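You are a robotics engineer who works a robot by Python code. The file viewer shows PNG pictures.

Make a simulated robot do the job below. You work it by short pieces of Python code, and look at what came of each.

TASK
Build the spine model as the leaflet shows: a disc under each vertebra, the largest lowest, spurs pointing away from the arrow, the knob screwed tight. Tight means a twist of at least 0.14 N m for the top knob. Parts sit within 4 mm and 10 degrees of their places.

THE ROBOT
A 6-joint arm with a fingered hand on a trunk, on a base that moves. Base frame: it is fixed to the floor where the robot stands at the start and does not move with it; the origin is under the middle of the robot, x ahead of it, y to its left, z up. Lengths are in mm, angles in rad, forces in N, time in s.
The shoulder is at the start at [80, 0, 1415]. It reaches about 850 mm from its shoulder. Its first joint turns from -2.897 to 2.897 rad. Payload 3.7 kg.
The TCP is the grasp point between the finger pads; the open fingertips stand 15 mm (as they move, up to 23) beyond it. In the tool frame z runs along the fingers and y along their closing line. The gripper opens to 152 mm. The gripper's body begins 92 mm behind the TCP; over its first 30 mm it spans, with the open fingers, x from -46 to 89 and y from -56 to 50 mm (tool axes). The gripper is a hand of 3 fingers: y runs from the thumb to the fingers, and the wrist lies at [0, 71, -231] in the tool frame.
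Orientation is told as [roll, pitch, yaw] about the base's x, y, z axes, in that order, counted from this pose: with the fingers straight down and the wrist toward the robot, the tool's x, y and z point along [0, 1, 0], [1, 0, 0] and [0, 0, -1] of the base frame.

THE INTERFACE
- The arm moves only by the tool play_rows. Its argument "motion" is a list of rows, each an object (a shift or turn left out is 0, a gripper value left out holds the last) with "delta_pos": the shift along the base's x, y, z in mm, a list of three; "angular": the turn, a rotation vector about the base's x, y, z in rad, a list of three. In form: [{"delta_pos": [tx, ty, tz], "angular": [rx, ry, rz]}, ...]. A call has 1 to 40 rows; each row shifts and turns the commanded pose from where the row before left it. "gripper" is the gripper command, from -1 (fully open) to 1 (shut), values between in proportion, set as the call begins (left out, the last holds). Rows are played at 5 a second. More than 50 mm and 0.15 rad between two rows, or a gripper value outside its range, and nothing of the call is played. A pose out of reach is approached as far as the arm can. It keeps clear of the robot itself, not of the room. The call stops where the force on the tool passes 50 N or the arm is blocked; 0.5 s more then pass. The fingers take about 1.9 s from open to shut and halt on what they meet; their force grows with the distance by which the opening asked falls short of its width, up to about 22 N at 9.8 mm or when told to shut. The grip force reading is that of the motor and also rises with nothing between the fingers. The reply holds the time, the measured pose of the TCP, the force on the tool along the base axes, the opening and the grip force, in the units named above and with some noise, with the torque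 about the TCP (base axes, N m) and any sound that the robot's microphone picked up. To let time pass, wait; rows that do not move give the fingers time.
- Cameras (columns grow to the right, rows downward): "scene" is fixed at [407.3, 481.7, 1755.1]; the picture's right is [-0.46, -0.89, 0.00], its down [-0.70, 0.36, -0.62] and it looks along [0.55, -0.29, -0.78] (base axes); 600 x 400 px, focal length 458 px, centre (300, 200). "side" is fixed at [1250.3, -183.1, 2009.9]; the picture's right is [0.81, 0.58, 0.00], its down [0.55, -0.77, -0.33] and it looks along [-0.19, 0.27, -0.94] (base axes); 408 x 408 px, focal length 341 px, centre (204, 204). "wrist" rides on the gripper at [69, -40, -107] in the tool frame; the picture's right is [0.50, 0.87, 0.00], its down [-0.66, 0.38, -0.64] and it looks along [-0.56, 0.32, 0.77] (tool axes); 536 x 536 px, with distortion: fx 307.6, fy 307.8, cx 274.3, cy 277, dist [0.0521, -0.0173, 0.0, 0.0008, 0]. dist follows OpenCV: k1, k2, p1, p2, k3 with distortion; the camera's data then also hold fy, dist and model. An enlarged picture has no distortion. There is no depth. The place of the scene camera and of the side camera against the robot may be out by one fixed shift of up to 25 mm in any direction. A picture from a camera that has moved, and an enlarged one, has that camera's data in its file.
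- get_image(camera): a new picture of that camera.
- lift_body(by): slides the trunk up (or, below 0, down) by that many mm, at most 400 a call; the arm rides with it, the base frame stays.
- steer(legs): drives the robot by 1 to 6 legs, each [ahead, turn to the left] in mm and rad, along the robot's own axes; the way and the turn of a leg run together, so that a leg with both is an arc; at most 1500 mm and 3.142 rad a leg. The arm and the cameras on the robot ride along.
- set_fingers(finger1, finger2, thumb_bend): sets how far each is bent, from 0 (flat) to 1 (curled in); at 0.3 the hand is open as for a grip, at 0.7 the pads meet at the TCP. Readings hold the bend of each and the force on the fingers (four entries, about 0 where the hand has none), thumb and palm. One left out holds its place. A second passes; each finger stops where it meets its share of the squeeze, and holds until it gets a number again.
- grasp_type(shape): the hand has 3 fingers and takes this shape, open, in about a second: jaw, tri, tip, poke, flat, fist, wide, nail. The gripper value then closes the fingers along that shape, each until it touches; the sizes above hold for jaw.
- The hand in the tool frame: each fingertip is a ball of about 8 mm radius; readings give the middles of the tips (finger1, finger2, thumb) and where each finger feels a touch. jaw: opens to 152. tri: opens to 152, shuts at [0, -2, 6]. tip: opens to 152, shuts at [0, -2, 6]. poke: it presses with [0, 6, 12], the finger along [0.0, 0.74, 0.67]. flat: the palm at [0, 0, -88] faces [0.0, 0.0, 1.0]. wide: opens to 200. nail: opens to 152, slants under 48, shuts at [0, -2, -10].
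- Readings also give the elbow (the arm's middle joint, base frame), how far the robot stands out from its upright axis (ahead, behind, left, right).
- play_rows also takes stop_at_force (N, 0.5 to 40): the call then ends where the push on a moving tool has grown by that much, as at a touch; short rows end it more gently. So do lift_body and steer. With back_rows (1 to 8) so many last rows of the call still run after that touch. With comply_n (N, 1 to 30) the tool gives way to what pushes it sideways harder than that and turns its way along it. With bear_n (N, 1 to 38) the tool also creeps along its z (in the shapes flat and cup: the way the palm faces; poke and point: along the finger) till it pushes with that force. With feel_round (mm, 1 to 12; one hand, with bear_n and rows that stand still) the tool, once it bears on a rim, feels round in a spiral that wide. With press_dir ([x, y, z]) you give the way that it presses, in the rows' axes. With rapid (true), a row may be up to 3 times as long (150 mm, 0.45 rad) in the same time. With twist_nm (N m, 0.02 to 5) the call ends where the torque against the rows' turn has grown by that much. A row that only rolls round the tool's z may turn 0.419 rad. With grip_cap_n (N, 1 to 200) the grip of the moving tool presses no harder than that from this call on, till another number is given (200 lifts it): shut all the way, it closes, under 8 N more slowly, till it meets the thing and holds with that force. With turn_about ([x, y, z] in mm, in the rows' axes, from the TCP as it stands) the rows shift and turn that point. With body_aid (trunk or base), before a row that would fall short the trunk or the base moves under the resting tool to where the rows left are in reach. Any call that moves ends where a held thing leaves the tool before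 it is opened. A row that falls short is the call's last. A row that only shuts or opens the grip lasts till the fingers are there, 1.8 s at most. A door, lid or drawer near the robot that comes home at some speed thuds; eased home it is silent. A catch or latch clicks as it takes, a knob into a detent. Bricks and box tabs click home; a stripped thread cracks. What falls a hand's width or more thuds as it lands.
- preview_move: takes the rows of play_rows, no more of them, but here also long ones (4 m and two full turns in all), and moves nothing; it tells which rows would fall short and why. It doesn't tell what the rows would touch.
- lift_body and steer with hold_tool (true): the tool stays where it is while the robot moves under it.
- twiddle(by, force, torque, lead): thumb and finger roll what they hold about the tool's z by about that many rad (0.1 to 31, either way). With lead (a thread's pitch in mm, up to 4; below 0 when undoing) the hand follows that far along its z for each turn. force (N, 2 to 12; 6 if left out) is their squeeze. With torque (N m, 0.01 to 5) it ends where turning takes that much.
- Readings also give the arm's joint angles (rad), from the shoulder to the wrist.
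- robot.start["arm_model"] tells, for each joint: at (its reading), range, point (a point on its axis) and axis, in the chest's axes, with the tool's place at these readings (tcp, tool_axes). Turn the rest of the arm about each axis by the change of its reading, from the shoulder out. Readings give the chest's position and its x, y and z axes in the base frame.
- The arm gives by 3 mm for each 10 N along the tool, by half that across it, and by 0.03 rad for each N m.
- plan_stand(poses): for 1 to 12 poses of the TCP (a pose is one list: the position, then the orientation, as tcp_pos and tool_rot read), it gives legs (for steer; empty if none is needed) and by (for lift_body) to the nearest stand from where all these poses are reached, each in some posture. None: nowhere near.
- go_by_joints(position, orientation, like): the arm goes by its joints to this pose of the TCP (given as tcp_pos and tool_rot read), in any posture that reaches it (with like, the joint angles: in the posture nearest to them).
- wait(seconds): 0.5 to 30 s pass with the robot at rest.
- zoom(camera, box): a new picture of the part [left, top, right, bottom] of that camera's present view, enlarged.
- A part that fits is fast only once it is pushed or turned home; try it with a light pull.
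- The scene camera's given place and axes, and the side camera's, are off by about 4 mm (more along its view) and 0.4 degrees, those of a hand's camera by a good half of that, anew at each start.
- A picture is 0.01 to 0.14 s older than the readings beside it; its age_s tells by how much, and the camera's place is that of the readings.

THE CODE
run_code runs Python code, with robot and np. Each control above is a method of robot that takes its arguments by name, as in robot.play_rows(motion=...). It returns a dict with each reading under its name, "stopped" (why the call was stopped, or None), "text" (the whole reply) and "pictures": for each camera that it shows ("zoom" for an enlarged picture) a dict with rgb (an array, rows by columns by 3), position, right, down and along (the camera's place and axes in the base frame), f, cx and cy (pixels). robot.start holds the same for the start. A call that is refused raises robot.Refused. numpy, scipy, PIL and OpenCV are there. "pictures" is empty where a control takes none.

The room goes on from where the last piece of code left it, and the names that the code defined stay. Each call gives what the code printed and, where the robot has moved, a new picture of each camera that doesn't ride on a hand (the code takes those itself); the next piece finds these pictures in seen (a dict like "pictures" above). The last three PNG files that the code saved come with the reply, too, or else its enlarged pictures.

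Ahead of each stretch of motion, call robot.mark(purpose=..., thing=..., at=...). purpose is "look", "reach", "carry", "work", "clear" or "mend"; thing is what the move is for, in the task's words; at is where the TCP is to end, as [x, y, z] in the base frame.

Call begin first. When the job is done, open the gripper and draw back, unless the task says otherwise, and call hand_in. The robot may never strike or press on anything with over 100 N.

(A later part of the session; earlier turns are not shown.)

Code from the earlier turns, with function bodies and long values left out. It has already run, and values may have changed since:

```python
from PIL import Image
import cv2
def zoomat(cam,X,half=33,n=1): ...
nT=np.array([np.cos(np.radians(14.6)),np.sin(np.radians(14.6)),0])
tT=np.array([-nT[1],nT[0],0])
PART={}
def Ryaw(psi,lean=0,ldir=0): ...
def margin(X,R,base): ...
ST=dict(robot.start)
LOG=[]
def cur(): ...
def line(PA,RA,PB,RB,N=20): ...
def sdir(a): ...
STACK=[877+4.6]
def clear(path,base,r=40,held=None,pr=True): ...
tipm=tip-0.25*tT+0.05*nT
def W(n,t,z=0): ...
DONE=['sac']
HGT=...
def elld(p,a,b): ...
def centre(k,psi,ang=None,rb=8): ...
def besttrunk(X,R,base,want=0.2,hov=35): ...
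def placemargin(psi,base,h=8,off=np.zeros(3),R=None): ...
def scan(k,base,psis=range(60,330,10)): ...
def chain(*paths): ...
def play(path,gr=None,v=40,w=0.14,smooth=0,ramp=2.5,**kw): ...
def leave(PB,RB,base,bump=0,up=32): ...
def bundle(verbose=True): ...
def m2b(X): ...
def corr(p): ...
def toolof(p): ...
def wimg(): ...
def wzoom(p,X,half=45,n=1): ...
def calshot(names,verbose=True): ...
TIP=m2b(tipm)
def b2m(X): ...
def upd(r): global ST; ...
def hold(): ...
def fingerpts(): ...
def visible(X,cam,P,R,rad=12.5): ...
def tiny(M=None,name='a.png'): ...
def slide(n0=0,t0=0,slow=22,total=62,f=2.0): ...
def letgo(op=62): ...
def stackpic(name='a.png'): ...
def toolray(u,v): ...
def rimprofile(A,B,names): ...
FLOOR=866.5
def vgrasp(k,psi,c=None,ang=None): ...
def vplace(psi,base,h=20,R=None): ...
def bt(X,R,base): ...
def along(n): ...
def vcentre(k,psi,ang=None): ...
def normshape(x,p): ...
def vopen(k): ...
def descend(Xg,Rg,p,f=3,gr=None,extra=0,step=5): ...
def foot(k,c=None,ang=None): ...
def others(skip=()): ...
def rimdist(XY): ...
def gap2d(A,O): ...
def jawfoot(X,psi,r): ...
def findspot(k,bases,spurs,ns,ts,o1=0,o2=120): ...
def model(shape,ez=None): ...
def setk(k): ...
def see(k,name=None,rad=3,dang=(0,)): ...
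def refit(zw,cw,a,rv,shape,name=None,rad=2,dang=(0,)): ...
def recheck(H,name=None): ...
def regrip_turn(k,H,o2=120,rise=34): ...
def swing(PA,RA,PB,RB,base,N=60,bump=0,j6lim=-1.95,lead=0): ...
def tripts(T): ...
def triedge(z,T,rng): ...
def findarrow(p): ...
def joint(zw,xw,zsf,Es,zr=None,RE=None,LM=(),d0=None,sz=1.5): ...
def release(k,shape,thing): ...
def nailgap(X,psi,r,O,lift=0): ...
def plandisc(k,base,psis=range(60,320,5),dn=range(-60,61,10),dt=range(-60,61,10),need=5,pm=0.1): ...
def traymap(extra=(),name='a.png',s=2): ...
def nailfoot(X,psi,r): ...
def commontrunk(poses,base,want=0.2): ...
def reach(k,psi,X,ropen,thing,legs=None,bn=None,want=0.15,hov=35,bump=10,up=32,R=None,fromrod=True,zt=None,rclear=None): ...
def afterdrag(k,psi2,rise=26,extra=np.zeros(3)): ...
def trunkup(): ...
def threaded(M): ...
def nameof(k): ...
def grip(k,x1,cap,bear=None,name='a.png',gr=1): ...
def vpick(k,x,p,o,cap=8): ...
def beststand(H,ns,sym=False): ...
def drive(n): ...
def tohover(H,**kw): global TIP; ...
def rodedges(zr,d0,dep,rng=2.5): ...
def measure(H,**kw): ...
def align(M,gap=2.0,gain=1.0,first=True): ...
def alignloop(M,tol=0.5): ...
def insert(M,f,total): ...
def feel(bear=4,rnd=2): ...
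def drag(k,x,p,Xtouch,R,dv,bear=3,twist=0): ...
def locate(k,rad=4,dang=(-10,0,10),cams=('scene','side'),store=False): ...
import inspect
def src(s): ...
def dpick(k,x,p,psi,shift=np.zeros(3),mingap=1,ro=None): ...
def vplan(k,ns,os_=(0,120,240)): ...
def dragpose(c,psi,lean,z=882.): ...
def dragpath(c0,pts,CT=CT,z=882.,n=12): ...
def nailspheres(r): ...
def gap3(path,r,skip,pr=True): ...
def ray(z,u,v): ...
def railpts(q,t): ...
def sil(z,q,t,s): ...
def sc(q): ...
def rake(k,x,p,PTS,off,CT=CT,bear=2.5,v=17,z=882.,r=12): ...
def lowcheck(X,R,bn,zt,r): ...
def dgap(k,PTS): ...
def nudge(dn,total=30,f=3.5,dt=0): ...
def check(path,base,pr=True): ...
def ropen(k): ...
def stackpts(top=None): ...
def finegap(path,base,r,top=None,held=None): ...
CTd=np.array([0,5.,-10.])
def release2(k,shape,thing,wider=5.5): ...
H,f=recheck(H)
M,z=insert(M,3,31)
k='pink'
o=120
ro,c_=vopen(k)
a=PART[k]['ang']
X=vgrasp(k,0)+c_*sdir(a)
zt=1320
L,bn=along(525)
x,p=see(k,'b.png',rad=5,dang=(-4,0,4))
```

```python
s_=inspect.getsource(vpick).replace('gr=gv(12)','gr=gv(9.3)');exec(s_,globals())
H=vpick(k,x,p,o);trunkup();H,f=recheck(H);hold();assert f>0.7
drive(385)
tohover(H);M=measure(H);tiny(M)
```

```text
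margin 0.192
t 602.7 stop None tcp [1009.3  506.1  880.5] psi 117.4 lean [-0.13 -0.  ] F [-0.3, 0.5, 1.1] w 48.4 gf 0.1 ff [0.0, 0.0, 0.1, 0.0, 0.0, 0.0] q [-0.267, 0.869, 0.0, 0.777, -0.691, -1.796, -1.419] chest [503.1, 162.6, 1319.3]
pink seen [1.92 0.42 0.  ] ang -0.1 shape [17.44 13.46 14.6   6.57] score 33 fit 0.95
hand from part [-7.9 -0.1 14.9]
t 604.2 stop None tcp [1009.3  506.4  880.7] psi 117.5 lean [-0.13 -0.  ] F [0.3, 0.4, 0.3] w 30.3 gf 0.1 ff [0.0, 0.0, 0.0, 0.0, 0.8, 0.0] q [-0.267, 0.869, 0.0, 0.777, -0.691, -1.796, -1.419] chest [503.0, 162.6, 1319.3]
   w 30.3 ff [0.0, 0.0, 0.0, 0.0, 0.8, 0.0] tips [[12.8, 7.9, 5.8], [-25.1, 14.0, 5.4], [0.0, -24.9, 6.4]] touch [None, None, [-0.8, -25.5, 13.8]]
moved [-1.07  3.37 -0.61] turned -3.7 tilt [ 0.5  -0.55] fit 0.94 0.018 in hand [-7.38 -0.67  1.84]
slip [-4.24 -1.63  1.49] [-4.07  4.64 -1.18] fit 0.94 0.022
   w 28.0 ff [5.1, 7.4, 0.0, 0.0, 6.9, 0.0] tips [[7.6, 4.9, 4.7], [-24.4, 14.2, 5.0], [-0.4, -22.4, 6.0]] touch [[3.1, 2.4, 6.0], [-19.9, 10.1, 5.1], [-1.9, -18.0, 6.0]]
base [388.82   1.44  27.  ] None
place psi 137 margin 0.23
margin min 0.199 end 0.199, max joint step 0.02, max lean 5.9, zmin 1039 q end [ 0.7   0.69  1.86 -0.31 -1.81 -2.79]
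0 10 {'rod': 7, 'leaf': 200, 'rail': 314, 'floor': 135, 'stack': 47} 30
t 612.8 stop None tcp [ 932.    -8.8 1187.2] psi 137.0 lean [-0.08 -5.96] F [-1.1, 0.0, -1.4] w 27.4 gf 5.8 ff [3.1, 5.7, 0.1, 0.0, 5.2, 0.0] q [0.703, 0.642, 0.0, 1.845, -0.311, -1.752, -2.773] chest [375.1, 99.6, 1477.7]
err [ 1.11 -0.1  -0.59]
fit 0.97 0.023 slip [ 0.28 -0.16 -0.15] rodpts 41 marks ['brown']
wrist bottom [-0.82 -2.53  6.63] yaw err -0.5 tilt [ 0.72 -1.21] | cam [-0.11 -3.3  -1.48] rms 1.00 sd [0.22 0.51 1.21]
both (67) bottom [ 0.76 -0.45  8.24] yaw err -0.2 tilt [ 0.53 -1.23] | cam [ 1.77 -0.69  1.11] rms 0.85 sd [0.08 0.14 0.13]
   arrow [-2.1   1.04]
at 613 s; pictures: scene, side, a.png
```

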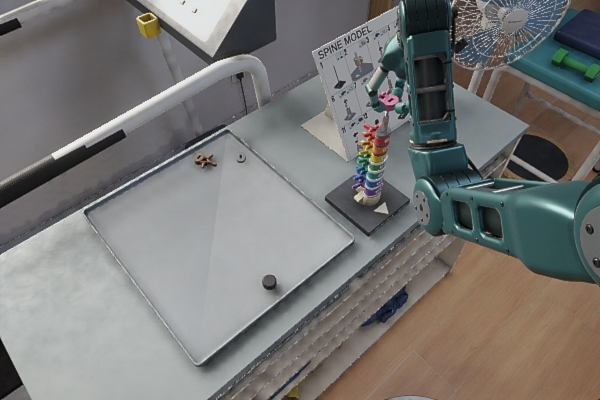

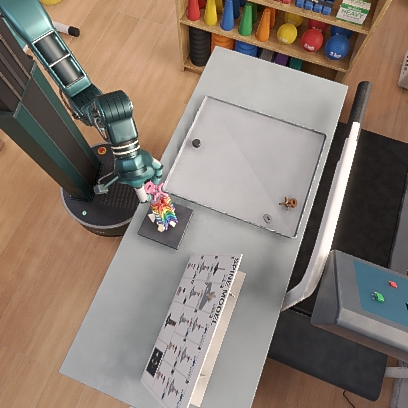

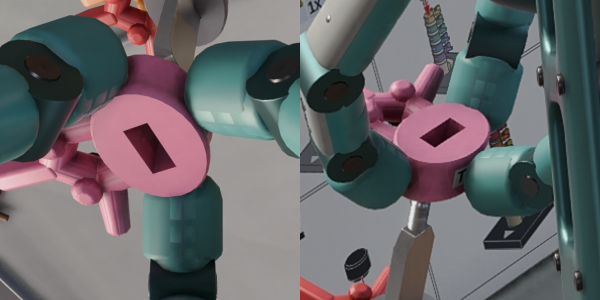

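```python
M,z=insert(M,4,57);print('expected',TIP[2]-STACK[0]);print(ST['text'])
```

```text
fit 0.94 0.022 slip [ 0.06 -0.01 -0.12] rodpts 48 marks ['brown']
wrist bottom [-1.41 -1.73  0.57] yaw err -0.3 tilt [ 0.24 -0.19] | cam [-0.39 -3.89 -2.82] rms 0.97 sd [0.21 0.51 1.37]
both (65) bottom [0.19 0.44 2.22] yaw err -0.0 tilt [ 0.05 -0.22] | cam [ 1.5  -1.15 -0.14] rms 0.83 sd [0.08 0.13 0.12]
   arrow [-2.21  2.48]
t 616.6 stop stopped in row 11: the force on the tool changed by as much as was asked; the commanded pose now lies on the row's line, as far along as the tool got tcp [ 931.3   -9.8 1165.4] psi 137.2 lean [-0.34 -4.92] F [2.7, 0.7, -0.5] w 28.7 gf 7.8 ff [3.9, 7.8, 0.1, 0.1, 7.5, 0.0] q [0.698, 0.607, 0.0, 1.812, -0.316, -1.7, -2.763] chest [375.3, 100.0, 1477.7]
went down 17.6
   w 28.7 ff [3.9, 7.8, 0.1, 0.1, 7.5, 0.0] tips [[7.3, 5.5, 5.6], [-23.6, 14.0, 5.2], [0.3, -22.5, 5.6]] touch [[1.5, 1.5, 5.9], [-19.0, 9.9, 4.5], [-1.6, -17.9, 5.4]]
underside now 15.4 below the tip
fit 0.94 0.020 slip [-0.22 -0.08 -0.6 ] rodpts 0 marks ['brown']
wrist bottom [  0.33   0.09 -14.15] yaw err -0.3 tilt [-0.34 -1.46] | cam [ 0.45 -0.58  0.13] rms 1.06 sd [0.65 0.59 1.01]
both (50) bottom [  0.5   -1.48 -12.83] yaw err -0.4 tilt [-0.3 -1.2] | cam [ 1.04 -2.51  1.18] rms 0.79 sd [0.49 0.46 0.54]
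   arrow [-1.69  0.79]
expected 51.970214840174776
t: 616.6
tcp_pos: [931.3, -9.8, 1165.4]
tool_rot: [-0.054, 0.067, 2.393]
wrist_force: [2.7, 0.7, -0.5]
ft_torque: [0.01, -0.01, -0.04]
grip_width: 28.7
gripper_force: 7.8
shape: jaw
bend: [0.7, 0.6, 0.61]
finger forces: [3.9, 7.8, 0.1, 0.1, 7.5, 0.0]
fingertips: [[7.3, 5.5, 5.6], [-23.6, 14.0, 5.2], [0.3, -22.5, 5.6]]
touch: [[1.5, 1.5, 5.9], [-19.0, 9.9, 4.5], [-1.6, -17.9, 5.4]]
joint angles: [0.698, 0.607, 0.0, 1.812, -0.316, -1.7, -2.763]
elbow: [665.0, 83.7, 1218.0]
joints allow a turn about the tool's z of: [0.873, -0.175]
trunk travel left (down, up): [-838.0, 2.0]
robot x, y, heading: [378.2, 97.5, 0.474]
stands out: [495.0, 268.0, 304.0, 430.0]
chest position: [375.3, 100.0, 1477.7]
chest axes: [[0.891, 0.454, -0.0004], [-0.454, 0.891, -0.0002], [0.0003, 0.0003, 1.0]]
stopped in row 11: the force on the tool changed by as much as was asked; the commanded pose now lies on the row's line, as far along as the tool got
at 617 s; pictures: scene, side, a.png
```

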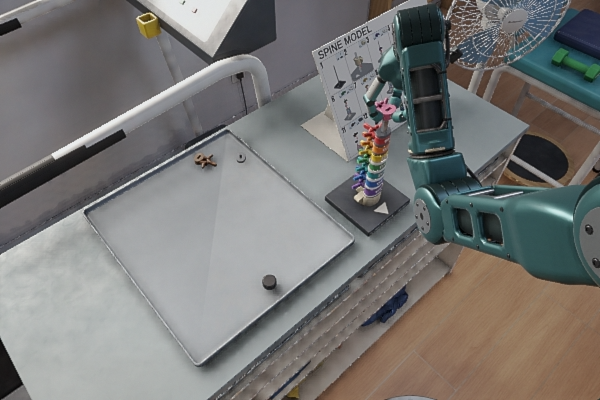

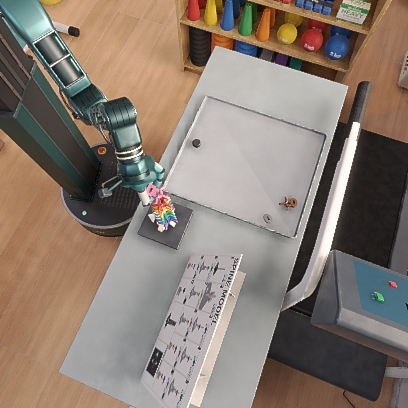

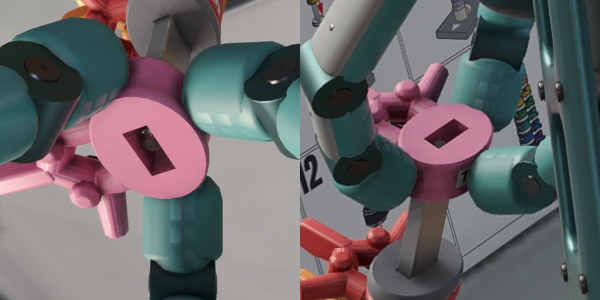

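```python
r=nudge(1.0,43,f=5)
```

```text
t 619.9 stop None tcp [ 932.3   -8.8 1123.6] psi 137.2 lean [-0.34 -4.92] F [1.0, 2.7, 1.4] w 27.1 gf 8.4 ff [3.5, 7.3, 0.0, 0.0, 5.1, 0.1] q [0.698, 0.536, 0.0, 1.756, -0.312, -1.58, -2.723] chest [375.9, 99.7, 1478.1]
   w 27.1 ff [3.5, 7.3, 0.0, 0.0, 5.1, 0.1] tips [[6.5, 3.8, 4.9], [-22.9, 12.8, 4.8], [0.1, -20.8, 4.7]] touch [[3.3, 2.6, 5.2], [-20.1, 11.0, 4.7], [-0.9, -17.9, 5.0]]
went down 41.8
at 620 s; pictures: scene, side
```

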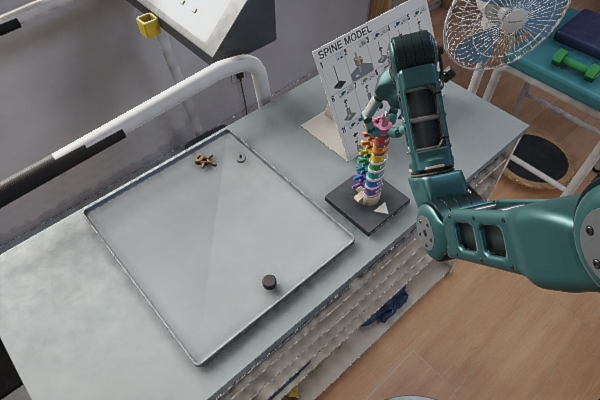

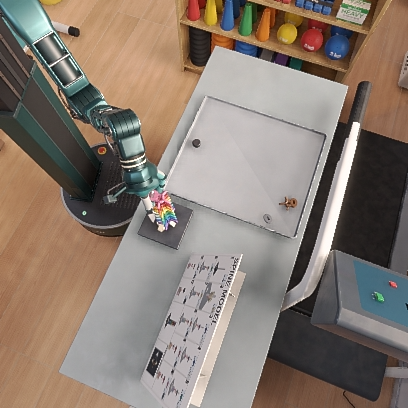

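```python
print(ST['bend']);z=zoomat('scene',tipm-[0,0,40],33,2);Image.fromarray(z['rgb'].astype(np.uint8)).save('a.png')
DONE.append('pink');k='D2';locate(k);locate('brown');c0=m2b(PART[k]['c']);print(PART[k]['ang'])
for n in(440,470,500,528):
  bn=(*along(n)[1][:3],1156)
  for PTS in([(0,0,162,22),(-15,22,158,19),(-60,50,140,11),(-110,60,120,3)],):
    pth=dragpath(c0,PTS,CTd);print(n,end=' ');check(pth,bn)
  print('   ',[(ln,round(margin(*dragpath(c0,[(0,0,162,ln),(0,1,162,ln)],CTd)[0],bn)[0],2)) for ln in(0,8,15,22,28)])
gap3(pth,9.7,[k]);print(dgap(k,PTS))
DONE.pop();Image.fromarray(z['rgb'].astype(np.uint8)).save('a.png')
```

```text
[0.7, 0.61, 0.62]
D2 scene moved [0.08 0.03] turned 0.6 score 20
D2 side moved [-0.08 -0.04] turned -0.8 score 17
brown scene moved [0.05 0.01] turned 0.4 score 20
brown side moved [-0.02  0.02] turned 0.0 score 16
68.68069272566868
440 margin min -0.105 end 0.057, max joint step 0.09, max lean 22.0, zmin 872 q end [ 0.21  1.25  0.51 -0.72 -1.54 -1.89]
    [(0, np.float64(-0.75)), (8, np.float64(-0.49)), (15, np.float64(-0.29)), (22, np.float64(-0.11)), (28, np.float64(0.02))]
470 margin min 0.184 end 0.300, max joint step 0.03, max lean 22.0, zmin 872 q end [ 0.22  1.07  0.93 -0.72 -1.71 -2.06]
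    [(0, np.float64(-0.47)), (8, np.float64(-0.2)), (15, np.float64(0.0)), (22, np.float64(0.18)), (28, np.float64(0.31))]
500 margin min 0.204 end 0.204, max joint step 0.03, max lean 22.0, zmin 872 q end [ 0.23  0.96  1.18 -0.74 -1.8  -2.16]
    [(0, np.float64(-0.18)), (8, np.float64(0.08)), (15, np.float64(0.29)), (22, np.float64(0.35)), (28, np.float64(0.38))]
528 margin min 0.134 end 0.134, max joint step 0.03, max lean 22.0, zmin 872 q end [ 0.25  0.87  1.37 -0.75 -1.87 -2.24]
    [(0, np.float64(0.08)), (8, np.float64(0.25)), (15, np.float64(0.26)), (22, np.float64(0.28)), (28, np.float64(0.31))]
{'parts': 15.2, 'rim': 11.1, 'floor': 7.5}
(np.float64(34.7), np.float64(18.8))
at 620 s; pictures: a.png
```

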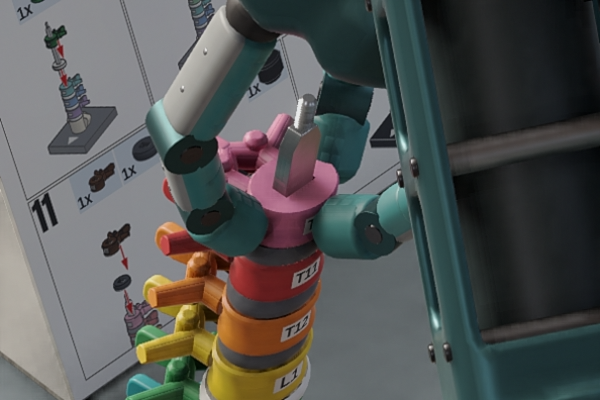

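```python
ps=164.6;off,rg=centre(k,ps);X=np.r_[(c0+off+1.0*tT)[:2],864.];zt=1136;bn=along(531)[1]
print([(z_,round(margin(X,Ryaw(ps),(*bn[:3],z_))[0],3),round(margin(X+[0,0,35],Ryaw(ps),(*bn[:3],z_))[0],3)) for z_ in(1176,1156,1136,1116)]);lowcheck(X,Ryaw(ps),bn,zt,27)
P,R=cur();robot.mark(purpose='clear',thing='pink vertebra',at=np.round(np.r_[P[:2],TIP[2]+32]).tolist())
bd=ST['bend'];upd(robot.set_fingers(finger1=bd[0]-0.04,finger2=bd[1]-0.04,thumb_bend=bd[2]-0.04));hold();assert max(ST['finger forces'])<1.0
DONE.append('pink');STACK[0]+=HGT['pink'];P,R=cur()
r=play(line(P,R,np.r_[P[:2],TIP[2]+32],R,10),v=30,ramp=2);assert r['stopped'] is None
upd(robot.grasp_type(shape='nail'));L,bn=along(531)
reach(k,ps,X,27,'dark disc',legs=[[float(L),0]],bn=bn,zt=zt,hov=35)
x,p=see(k,'b.png',rad=5,dang=(-4,0,4));stackpic();hold()
```

```text
[(1176, np.float64(0.112), np.float64(0.149)), (1156, np.float64(0.136), np.float64(0.162)), (1136, np.float64(0.153), np.float64(0.167)), (1116, np.float64(0.164), np.float64(0.166))]
down {'rod': 159, 'leaf': 110, 'rail': 66, 'floor': 18, 'stack': 111}
   w 28.0 ff [0.0, 0.0, 0.0, 0.0, 0.0, 0.0] tips [[14.5, 8.0, 5.8], [-29.5, 16.0, 6.5], [0.6, -33.1, 6.0]] touch None
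t 622.6 stop None tcp [ 931.3  -10.  1196.1] psi 137.3 lean [-0.21 -4.95] F [-0.4, 0.0, 0.0] w 27.8 gf 0.2 ff [0.0, 0.0, 0.0, 0.0, 0.0, 0.0] q [0.698, 0.668, 0.0, 1.831, -0.321, -1.777, -2.787] chest [376.2, 98.8, 1477.6]
margin min 0.169 end 0.169, max joint step 0.01, max lean 4.9, zmin 1196 q end [ 0.41  1.25  0.71 -0.22 -1.3  -2.83]
0 10 {'rod': 24, 'leaf': 148, 'rail': 303, 'floor': 300, 'stack': 50}
drive {'rod': 185, 'leaf': 188, 'rail': 227, 'floor': 359, 'stack': 176}
t 625.8 stop None tcp [1107.9  153.8 1238. ] psi 164.4 lean [-0.1   0.09] F [0.7, 0.0, -0.1] w 43.6 gf 0.0 ff [0.1, 0.1, 0.0, 0.1, 0.0, 0.0] q [0.408, 1.267, 0.0, 0.667, -0.222, -1.274, -2.817] chest [376.1, 99.1, 1477.6]
base [532.22  32.29  26.98] None
t 632.3 stop None tcp [1237.2  218.8  899.2] psi 164.4 lean [0. 0.] F [-0.4, 0.1, 0.0] w 38.3 gf 0.1 ff [0.0, 0.0, 0.0, 0.0, 0.0, 0.0] q [0.41, 1.267, 0.0, 0.668, -0.22, -1.272, -2.817] chest [505.2, 165.3, 1136.6]
hover error [2.96 0.38 0.2 ] base [530.55  32.62  26.97] margin 0.15
D2 seen [-0.95  2.09  0.  ] ang 0.2 shape [17.43 13.19 14.79  6.64] score 23 fit 1.00
   w 38.3 ff [0.0, 0.0, 0.0, 0.0, 0.0, 0.0] tips [[22.6, 13.3, -9.4], [-24.5, 14.6, -10.0], [0.4, -27.3, -9.8]] touch None
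at 632 s; pictures: scene, side, b.png, a.png
```

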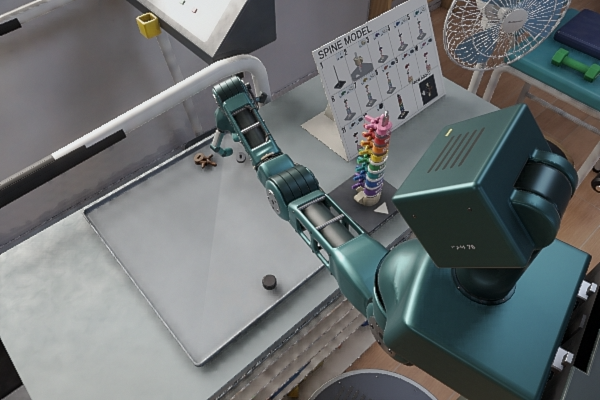

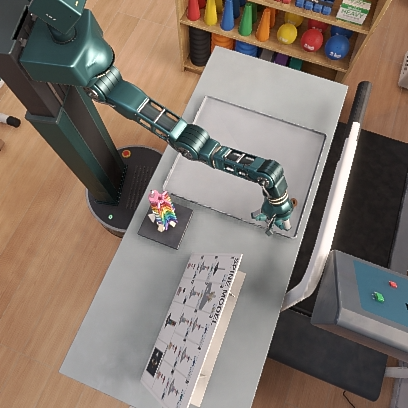

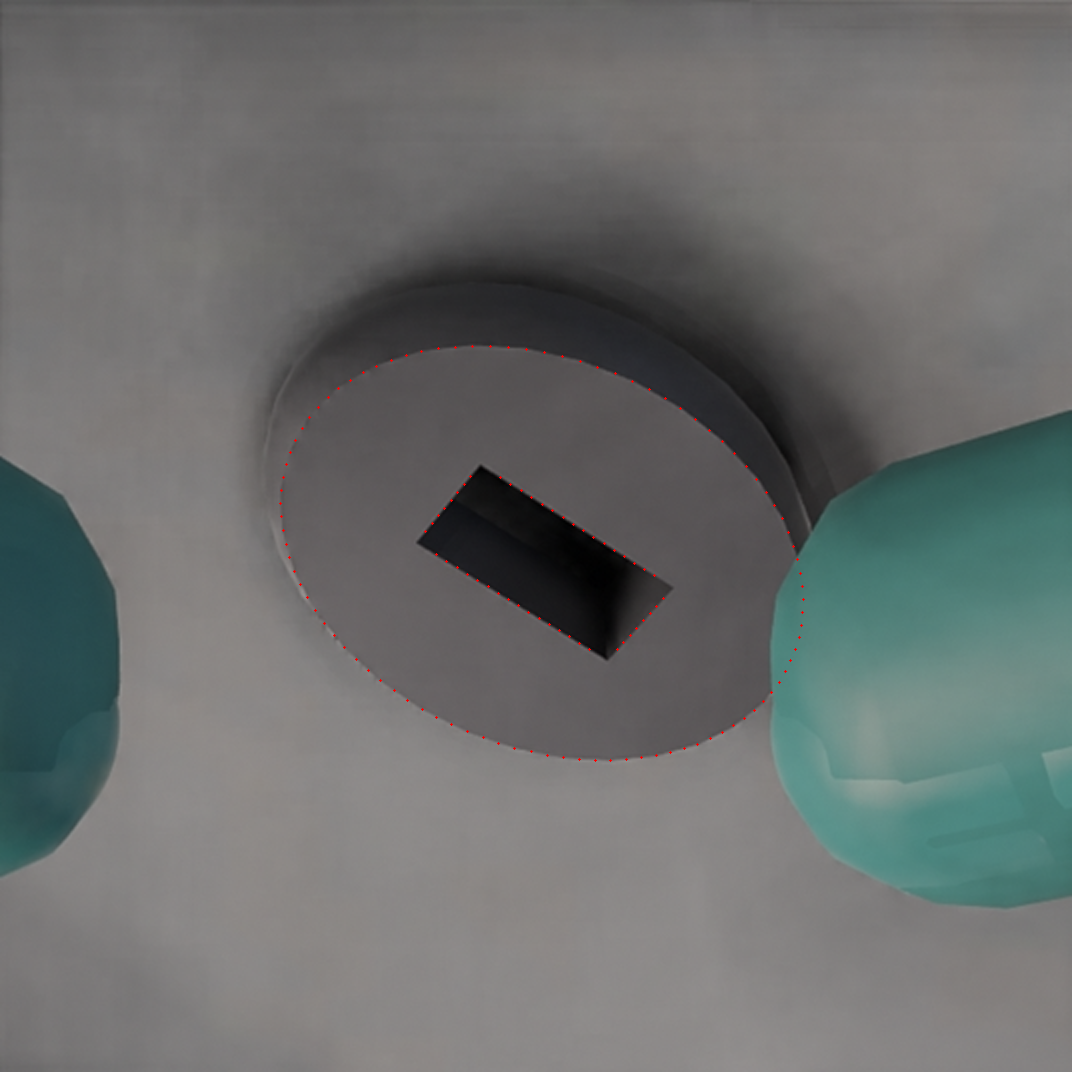

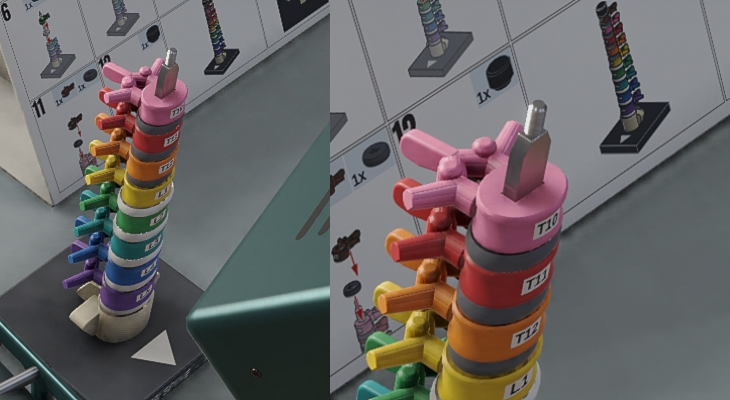

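```python
xn=normshape(x,p);print(xn[:3]-c0);xm=x.copy();xm[:2]=(x[:2]+xn[:2])/2
H=dpick(k,xm,p,164.6,shift=0.9*tT,mingap=0.8)
```

```text
[-0.6   1.04  1.78]
gap 2.2 margin 0.16
t 634.8 stop stopped in row 9: the force on the tool changed by as much as was asked; the commanded pose now lies on the row's line, as far along as the tool got tcp [1232.5  220.6  863.7] psi 164.4 lean [0.02 0.06] F [-0.4, 0.8, 0.2] w 38.3 gf 0.0 ff [0.1, 0.4, 0.0, 0.0, 0.1, 0.1] q [0.407, 1.194, 0.0, 0.695, -0.227, -1.229, -2.803] chest [505.1, 165.3, 1136.6]
   w 38.3 ff [0.1, 0.4, 0.0, 0.0, 0.1, 0.1] tips [[22.6, 13.3, -9.4], [-24.5, 14.6, -10.0], [0.4, -27.3, -9.8]] touch None
D2 seen [-0.31 -1.11  0.  ] ang 0.2 shape [17.43 13.18 14.75  6.64] score 24 fit 0.99
t 635.9 stop None tcp [1233.2  221.1  861.3] psi 164.4 lean [0.02 0.06] F [0.3, -0.8, 1.2] w 29.2 gf 4.8 ff [4.9, 5.4, 0.0, 0.1, 2.2, 0.0] q [0.407, 1.194, 0.0, 0.693, -0.227, -1.225, -2.803] chest [505.0, 165.3, 1136.7]
   w 29.2 ff [4.9, 5.4, 0.0, 0.1, 2.2, 0.0] tips [[18.1, 11.0, -11.4], [-19.1, 11.0, -10.5], [0.2, -22.2, -11.5]] touch [[13.1, 9.6, -7.7], [-12.9, 9.8, -6.8], [0.5, -14.7, -10.8]]
moved [-0.74  3.12  0.85] turned -4.8 tilt [-0.25 -0.17] fit 0.97 0.011 in hand [-1.06  2.95 -9.15]
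   w 28.2 ff [4.0, 4.3, 0.0, 0.0, 2.8, 0.0] tips [[19.4, 10.4, -10.6], [-19.3, 10.9, -10.6], [0.2, -22.2, -11.5]] touch [[11.2, 9.5, -9.9], [-12.3, 8.9, -9.9], [0.3, -15.2, -11.3]]
slip [0.25 0.13 0.44] [0.91 0.35 0.13] fit 0.96 0.019
at 637 s; pictures: scene, side, a.png
```

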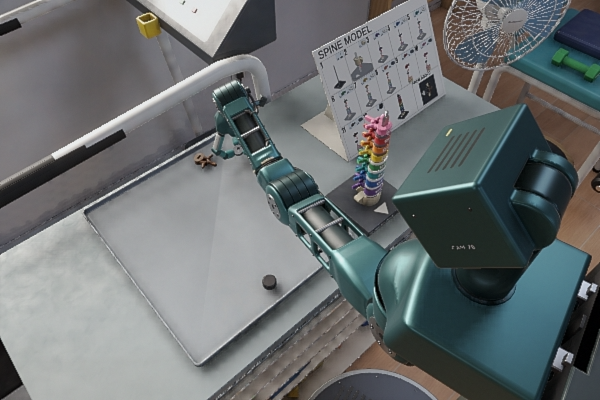

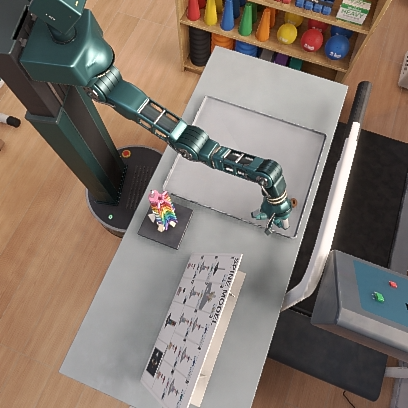

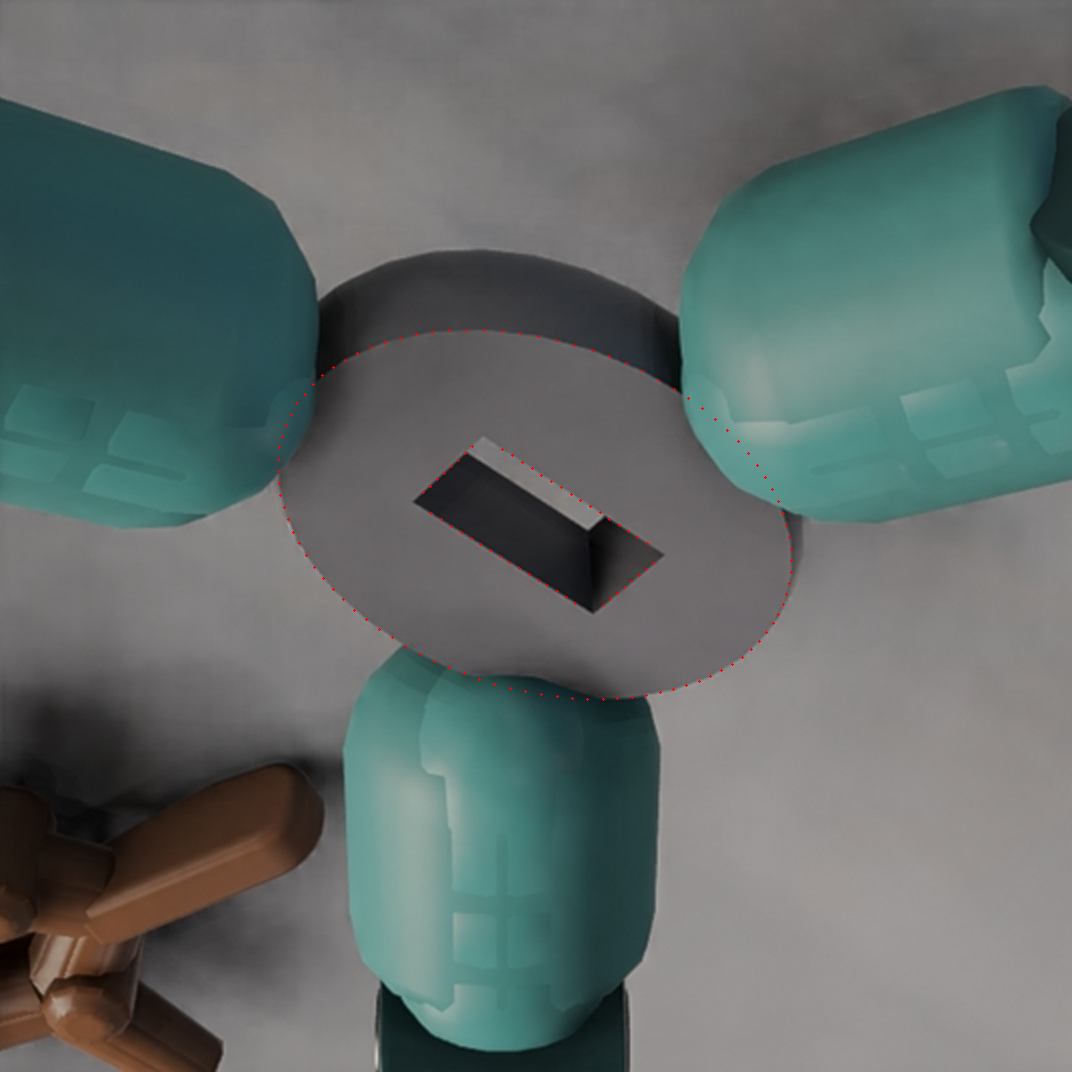

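```python
trunkup();drive(350);H,f=recheck(H);hold();assert f>0.8
tohover(H,sym=True,top=15);M=measure(H);tiny(M)
```

```text
base [348.32  -7.24  26.82] None
slip [-0.14 -0.23 -0.03] [-1.07 -0.33  0.27] fit 0.97 0.017
   w 27.5 ff [4.6, 4.2, 0.1, 0.0, 2.4, 0.0] tips [[17.7, 10.9, -10.6], [-19.3, 10.9, -10.6], [-0.1, -22.6, -10.6]] touch [[12.0, 8.8, -9.1], [-12.3, 10.6, -9.2], [0.3, -14.7, -9.8]]
place psi 115 margin 0.24
margin min 0.179 end 0.214, max joint step 0.01, max lean 0.4, zmin 1184 q end [ 0.58  0.84  1.41 -0.59 -1.79 -2.39]
0 10 {'rod': 2, 'leaf': 184, 'rail': 351, 'floor': 299, 'stack': 33} 18
t 647.3 stop None tcp [ 943.9   -1.7 1167.3] psi 115.1 lean [0.34 0.09] F [0.3, 0.2, -0.2] w 27.5 gf 4.8 ff [4.0, 4.0, 0.0, 0.0, 2.2, 0.0] q [0.579, 0.824, 0.0, 1.381, -0.588, -1.758, -2.365] chest [340.2, 81.1, 1475.9]
err [ 2.77  2.94 -1.32]
fit 0.94 0.016 slip [ 0.19 -0.05  0.  ] rodpts 0 marks ['brown']
wrist bottom [2.46 2.46 5.97] yaw err 0.1 tilt [-0.2   0.11] | cam [ 0.67 -0.69 -0.52] rms 1.18 sd [0.67 0.66 1.04]
both (100) bottom [2.55 1.53 6.34] yaw err 0.1 tilt [-0.14  0.24] | cam [ 0.92 -1.85 -0.31] rms 0.86 sd [0.42 0.38 0.46]
   arrow [-1.49  1.79]
at 647 s; pictures: scene, side, a.png
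```

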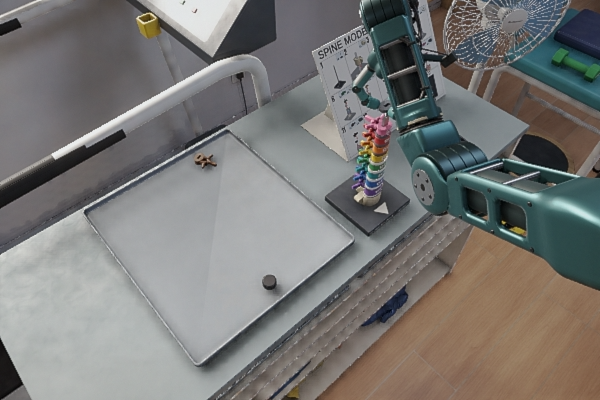

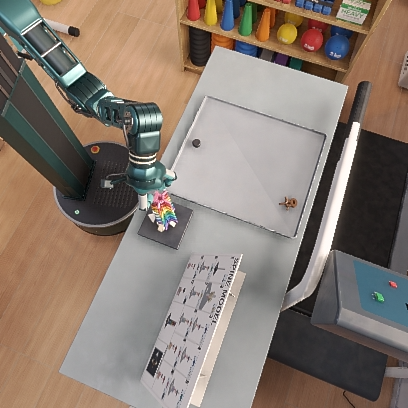

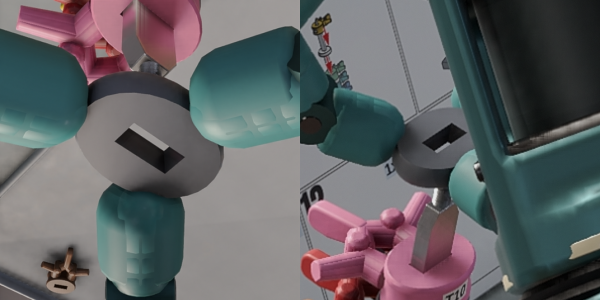

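```python
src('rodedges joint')
M=measure(M['H'],dep=np.linspace(20,32,13));tiny(M)
```

```text
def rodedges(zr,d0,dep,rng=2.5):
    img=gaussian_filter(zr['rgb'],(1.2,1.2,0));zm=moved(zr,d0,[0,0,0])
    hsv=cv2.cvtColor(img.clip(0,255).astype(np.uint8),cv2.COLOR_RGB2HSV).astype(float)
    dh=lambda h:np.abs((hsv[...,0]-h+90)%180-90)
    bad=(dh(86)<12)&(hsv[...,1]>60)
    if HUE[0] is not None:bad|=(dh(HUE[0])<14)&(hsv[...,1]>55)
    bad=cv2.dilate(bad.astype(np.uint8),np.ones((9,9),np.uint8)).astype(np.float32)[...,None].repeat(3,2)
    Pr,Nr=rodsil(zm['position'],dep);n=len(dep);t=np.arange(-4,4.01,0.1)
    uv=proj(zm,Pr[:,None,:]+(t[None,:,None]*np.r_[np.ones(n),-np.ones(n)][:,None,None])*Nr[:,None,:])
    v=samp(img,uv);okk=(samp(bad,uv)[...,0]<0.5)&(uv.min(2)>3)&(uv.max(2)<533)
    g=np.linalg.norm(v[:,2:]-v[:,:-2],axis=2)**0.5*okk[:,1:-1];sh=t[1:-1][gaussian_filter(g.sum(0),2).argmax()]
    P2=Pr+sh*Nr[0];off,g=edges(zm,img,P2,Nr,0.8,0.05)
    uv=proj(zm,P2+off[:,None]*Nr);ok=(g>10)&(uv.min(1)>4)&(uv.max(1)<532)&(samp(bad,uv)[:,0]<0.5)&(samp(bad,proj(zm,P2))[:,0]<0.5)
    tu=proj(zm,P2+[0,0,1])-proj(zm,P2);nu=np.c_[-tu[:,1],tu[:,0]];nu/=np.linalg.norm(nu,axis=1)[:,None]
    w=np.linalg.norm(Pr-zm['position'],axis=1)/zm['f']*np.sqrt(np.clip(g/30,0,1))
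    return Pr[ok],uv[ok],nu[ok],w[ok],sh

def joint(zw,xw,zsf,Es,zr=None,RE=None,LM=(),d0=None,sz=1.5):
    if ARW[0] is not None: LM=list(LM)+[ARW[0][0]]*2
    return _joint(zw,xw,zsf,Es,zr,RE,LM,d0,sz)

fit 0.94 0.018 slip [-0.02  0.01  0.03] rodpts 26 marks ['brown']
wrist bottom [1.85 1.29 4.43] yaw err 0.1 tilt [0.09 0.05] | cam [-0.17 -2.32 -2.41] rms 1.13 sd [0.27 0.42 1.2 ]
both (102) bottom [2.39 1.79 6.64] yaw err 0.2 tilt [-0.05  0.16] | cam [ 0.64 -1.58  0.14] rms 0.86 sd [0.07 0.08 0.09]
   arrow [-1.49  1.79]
at 647 s; pictures: a.png
```

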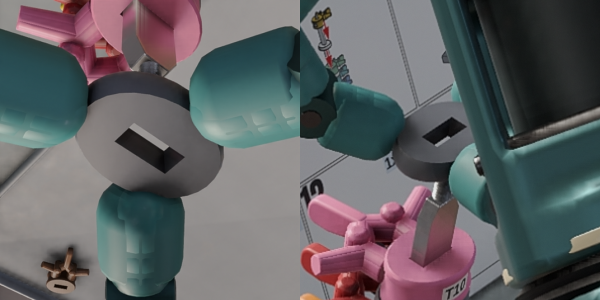

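```python
measure0=measure;DEP=[np.linspace(20,32,13)]
def measure(H,**kw):
    if DEP[0] is not None:kw.setdefault('dep',DEP[0])
    return measure0(H,**kw)
M,z=insert(M,3,31)
```

```text
fit 0.94 0.017 slip [ 0.05 -0.06 -0.17] rodpts 26 marks ['brown']
wrist bottom [-0.21  0.01  1.82] yaw err -0.1 tilt [-0.04  0.4 ] | cam [-1.01 -1.17 -2.09] rms 0.94 sd [0.27 0.42 1.21]
both (102) bottom [0.18 0.37 3.22] yaw err -0.1 tilt [-0.11  0.47] | cam [-0.45 -0.67 -0.44] rms 0.72 sd [0.07 0.07 0.09]
   arrow [-0.26  0.33]
t 651.0 stop stopped in row 11: the force on the tool changed by as much as was asked; the commanded pose now lies on the row's line, as far along as the tool got tcp [ 941.8   -3.8 1146.9] psi 115.1 lean [0.23 0.05] F [0.8, 0.1, 0.0] w 27.3 gf 5.0 ff [5.4, 4.9, 0.0, 0.0, 2.5, 0.0] q [0.585, 0.792, 0.0, 1.367, -0.581, -1.717, -2.342] chest [340.0, 81.1, 1475.9]
went down 16.3
   w 27.3 ff [5.4, 4.9, 0.0, 0.0, 2.5, 0.0] tips [[17.7, 10.9, -10.6], [-19.3, 10.9, -10.6], [-0.1, -22.6, -10.6]] touch [[11.0, 8.7, -8.7], [-13.5, 10.4, -8.9], [-0.4, -14.6, -10.0]]
underside now 13.1 below the tip
fit 0.93 0.016 slip [-0.07  0.07  0.05] rodpts 16 marks ['brown']
wrist bottom [ -2.34   6.21 -13.52] yaw err 0.2 tilt [-0.46  0.06] | cam [-3.07  6.89 -0.65] rms 1.33 sd [0.39 0.51 1.31]
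both (90) bottom [ -5.03   4.28 -13.85] yaw err -0.1 tilt [-0.35 -0.16] | cam [-6.34  4.49 -2.11] rms 1.15 sd [0.09 0.08 0.11]
   arrow [-2.93  1.83]
at 651 s; pictures: scene, side, a.png
```

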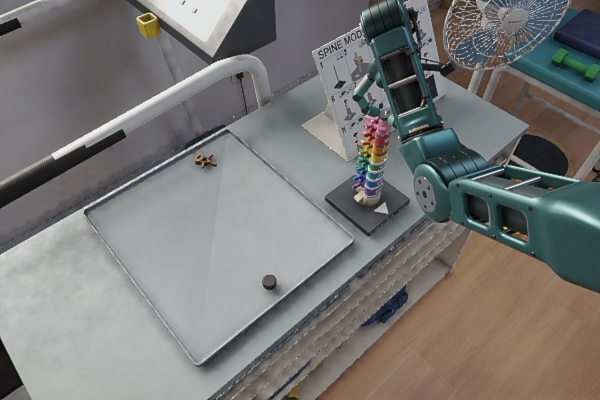

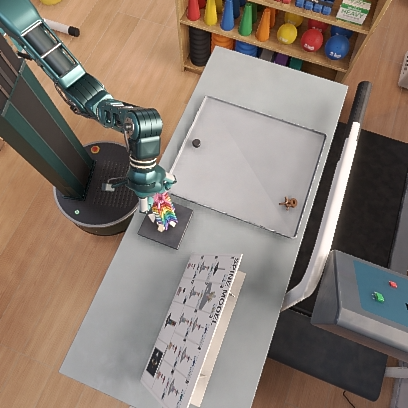

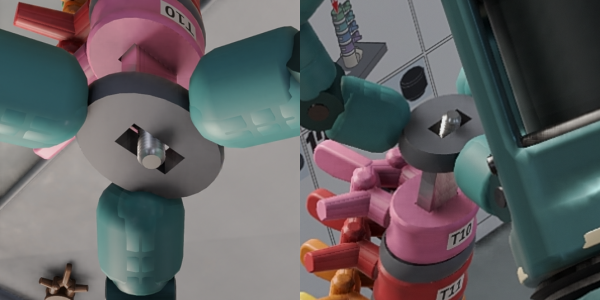

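```python
DEP[0]=None;M=measure(M['H']);p=wimg();P,R=toolof(p);cw=P+R@M['H']['c'];z1=wzoom(p,cw,45,2);z2=zoomat('scene',tipm-[0,0,8],33,2)
Image.fromarray(np.hstack([z1['rgb'][68:468,68:468],cv2.resize(z2['rgb'][100:300,200:400],(400,400),interpolation=cv2.INTER_CUBIC).clip(0,255)]).astype(np.uint8)).save('a.png');print([l['wrist_force'] for l in LOG[-4:]])
```

```text
fit 0.93 0.015 slip [ 0. -0. -0.] rodpts 0 marks ['brown']
wrist bottom [  0.86   0.55 -13.04] yaw err 0.2 tilt [0.47 1.06] | cam [ 1.45 -0.92 -0.56] rms 1.10 sd [0.76 0.66 1.11]
both (102) bottom [  0.83  -0.22 -12.91] yaw err 0.1 tilt [0.51 1.15] | cam [ 1.52 -1.89 -0.6 ] rms 0.81 sd [0.41 0.37 0.46]
   arrow [-2.93  1.83]
[[0.7, 0.3, -0.8], [0.3, 0.2, -0.2], [0.3, 0.0, -0.5], [0.8, 0.1, 0.0]]
at 651 s; pictures: a.png
```

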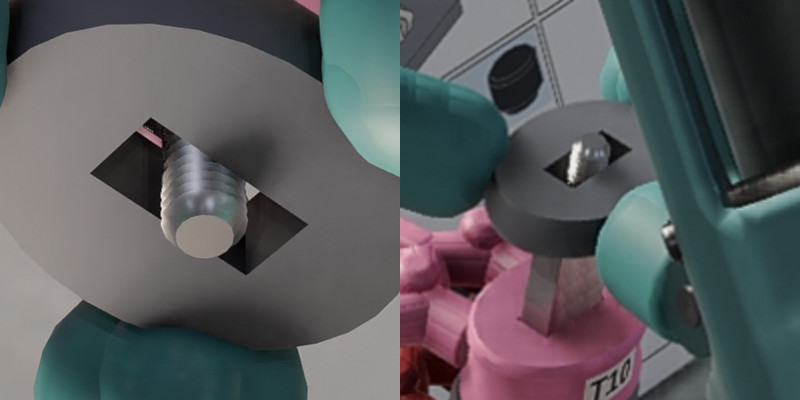

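```python
r=nudge(-0.7,18,f=4)
```

```text
t 653.2 stop None tcp [ 942.5   -4.5 1130.8] psi 115.0 lean [0.23 0.04] F [1.1, 0.8, 1.1] w 27.3 gf 3.1 ff [3.9, 4.2, 0.1, 0.0, 1.5, 0.0] q [0.585, 0.766, 0.0, 1.349, -0.579, -1.681, -2.318] chest [340.1, 81.3, 1475.9]
   w 27.3 ff [3.9, 4.2, 0.1, 0.0, 1.5, 0.0] tips [[18.2, 10.2, -9.9], [-19.3, 10.9, -10.6], [-0.4, -21.4, -10.8]] touch [[11.6, 8.8, -9.0], [-13.0, 9.2, -10.6], [1.1, -16.0, -6.9]]
went down 16.1
at 653 s; pictures: scene, side
```

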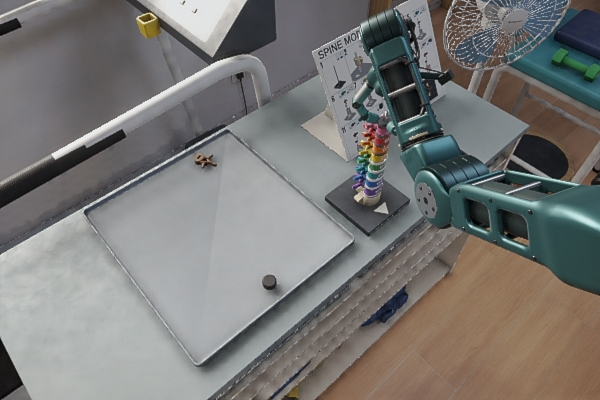

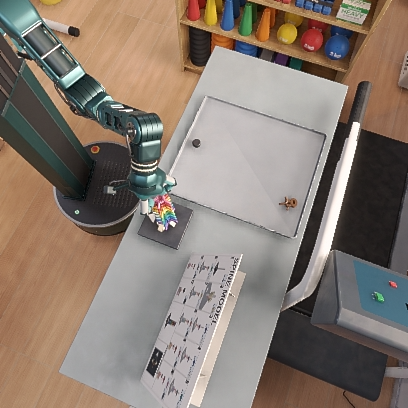

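```python
DONE.append('D2');k='brown';c0=m2b(PART[k]['c']);a=PART[k]['ang'];ro,c_=vopen(k);CTj=np.array([0,5.,6.]);ZJ=FLOOR+15.5+7.5;b0=along(530)[1]
for zt in(1156,1196,1236,1276,1316):
    bn=(*b0[:3],zt)
    print(zt,'rake',[(ps,ln,round(float(margin(*dragpath(c0,[(0,0,ps,ln),(0,1,ps,ln)],CTj,ZJ)[0],bn)[0]),2)) for ps in(165,174) for ln in(18,24,30)])
    print('     pick',[(dn,dt,round(float(min(margin(vgrasp(k,0,c0+dn*nT+dt*tT)+c_*sdir(a)+[0,0,z],Ryaw(a+240),bn)[0] for z in(0,28))),2)) for dn in(-130,-150,-170,-190) for dt in(-45,0)])
DONE.pop()
```

```text
1156 rake [(165, 18, 0.16), (165, 24, 0.32), (165, 30, 0.45), (174, 18, 0.24), (174, 24, 0.25), (174, 30, 0.28)]
     pick [(-130, -45, 0.13), (-130, 0, 0.07), (-150, -45, 0.03), (-150, 0, -0.02), (-170, -45, -0.04), (-170, 0, -0.09), (-190, -45, -0.09), (-190, 0, -0.15)]
1196 rake [(165, 18, 0.11), (165, 24, 0.25), (165, 30, 0.37), (174, 18, 0.19), (174, 24, 0.31), (174, 30, 0.34)]
     pick [(-130, -45, 0.11), (-130, 0, 0.12), (-150, -45, 0.09), (-150, 0, 0.04), (-170, -45, 0.02), (-170, 0, -0.03), (-190, -45, -0.04), (-190, 0, -0.09)]
1236 rake [(165, 18, 0.02), (165, 24, 0.16), (165, 30, 0.26), (174, 18, 0.11), (174, 24, 0.26), (174, 30, 0.38)]
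     pick [(-130, -45, 0.04), (-130, 0, 0.05), (-150, -45, 0.17), (-150, 0, 0.11), (-170, -45, 0.09), (-170, 0, 0.04), (-190, -45, 0.03), (-190, 0, -0.02)]
1276 rake [(165, 18, -0.08), (165, 24, 0.04), (165, 30, 0.13), (174, 18, 0.0), (174, 24, 0.14), (174, 30, 0.24)]
     pick [(-130, -45, -0.05), (-130, 0, -0.04), (-150, -45, 0.14), (-150, 0, 0.15), (-170, -45, 0.17), (-170, 0, 0.12), (-190, -45, 0.11), (-190, 0, 0.06)]
1316 rake [(165, 18, -0.21), (165, 24, -0.1), (165, 30, -0.02), (174, 18, -0.13), (174, 24, -0.01), (174, 30, 0.09)]
     pick [(-130, -45, -0.17), (-130, 0, -0.16), (-150, -45, 0.02), (-150, 0, 0.03), (-170, -45, 0.21), (-170, 0, 0.21), (-190, -45, 0.2), (-190, 0, 0.14)]
at 653 s; pictures: none, as the robot has not moved
```

```python
PTS=[(0,0,173,25),(-60,-12,171,15),(-157,-26,168,3)];zt=1251;bn=(*along(530)[1][:3],zt)
pth=dragpath(c0,PTS,CTj,ZJ);assert check(pth,bn)>0.1;P0,R0_=pth[0];Ph=P0-18*nT
lowcheck(Ph,R0_,bn,zt,10);print(clear(line(Ph+[0,0,35],R0_,P0,R0_),bn,10))
release2('D2','jaw','dark disc',7);L,bn=along(530)
reach(k,173,Ph,10,nameof(k),legs=[[float(L),0]],bn=bn,zt=zt,hov=35,R=R0_)
x,p=see(k,'b.png',rad=6,dang=(-4,0,4));stackpic();hold()
```

```text
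margin min 0.158 end 0.158, max joint step 0.04, max lean 25.0, zmin 896 q end [ 0.32  0.69  1.46 -0.24 -1.43 -2.84]
down {'rod': 220, 'leaf': 213, 'rail': 40, 'floor': 49, 'stack': 175}
{'rod': 219, 'leaf': 226, 'rail': 33, 'floor': 14, 'stack': 175}
{'rod': np.float64(219.4877727756019), 'leaf': np.float64(226.03040931107552), 'rail': np.float64(33.07002463629904), 'floor': np.float64(13.81261557407322), 'stack': np.float64(175.19944987038184)}
   w 35.7 ff [0.0, 0.0, 0.1, 0.0, 0.0, 0.0] tips [[23.4, 13.3, -9.9], [-22.1, 13.9, -9.9], [-0.2, -27.4, -10.2]] touch None
t 655.7 stop None tcp [ 942.2   -4.6 1195.2] psi 115.0 lean [0.23 0.04] F [0.0, 0.2, 0.6] w 35.7 gf 0.0 ff [0.1, 0.0, 0.0, 0.1, 0.0, 0.1] q [0.586, 0.866, 0.0, 1.414, -0.595, -1.817, -2.412] chest [340.3, 81.1, 1475.9]
margin min 0.188 end 0.326, max joint step 0.01, max lean 25.0, zmin 1157 q end [ 0.22  0.86  1.06 -0.45 -0.86 -2.68]
0 10 {'rod': 16, 'leaf': 158, 'rail': 263, 'floor': 264, 'stack': 34}
drive {'rod': 188, 'leaf': 226, 'rail': 148, 'floor': 274, 'stack': 150}
t 659.3 stop None tcp [1096.1  232.3 1155.7] psi 172.8 lean [ -3.03 -24.74] F [-0.4, -0.3, 0.2] w 93.7 gf 0.1 ff [0.0, 0.0, 0.0, 0.1, 0.1, 0.0] q [0.218, 0.862, 0.0, 1.047, -0.454, -0.857, -2.665] chest [340.4, 81.3, 1475.9]
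base [534.17  32.61  26.92] None
t 664.5 stop None tcp [1262.9  317.   930.8] psi 173.4 lean [ -2.8  -24.82] F [-0.4, -0.4, -0.3] w 5.7 gf 0.0 ff [0.0, 0.1, 0.0, 0.1, 0.0, 0.0] q [0.22, 0.862, 0.0, 1.058, -0.438, -0.86, -2.683] chest [506.6, 166.8, 1249.2]
hover error [ 3.59  3.36 -1.25] base [532.29  33.72  26.92] margin 0.38
brown seen [-0.74  0.94  0.  ] ang 0.3 shape [16.44 12.76 14.77  6.6 ] score 12 fit 0.90
   w 5.7 ff [0.0, 0.1, 0.0, 0.1, 0.0, 0.0] tips [[8.7, 4.7, 5.8], [-9.7, 5.1, 5.3], [0.2, -10.2, 6.5]] touch None
at 665 s; pictures: scene, side, b.png, a.png
```

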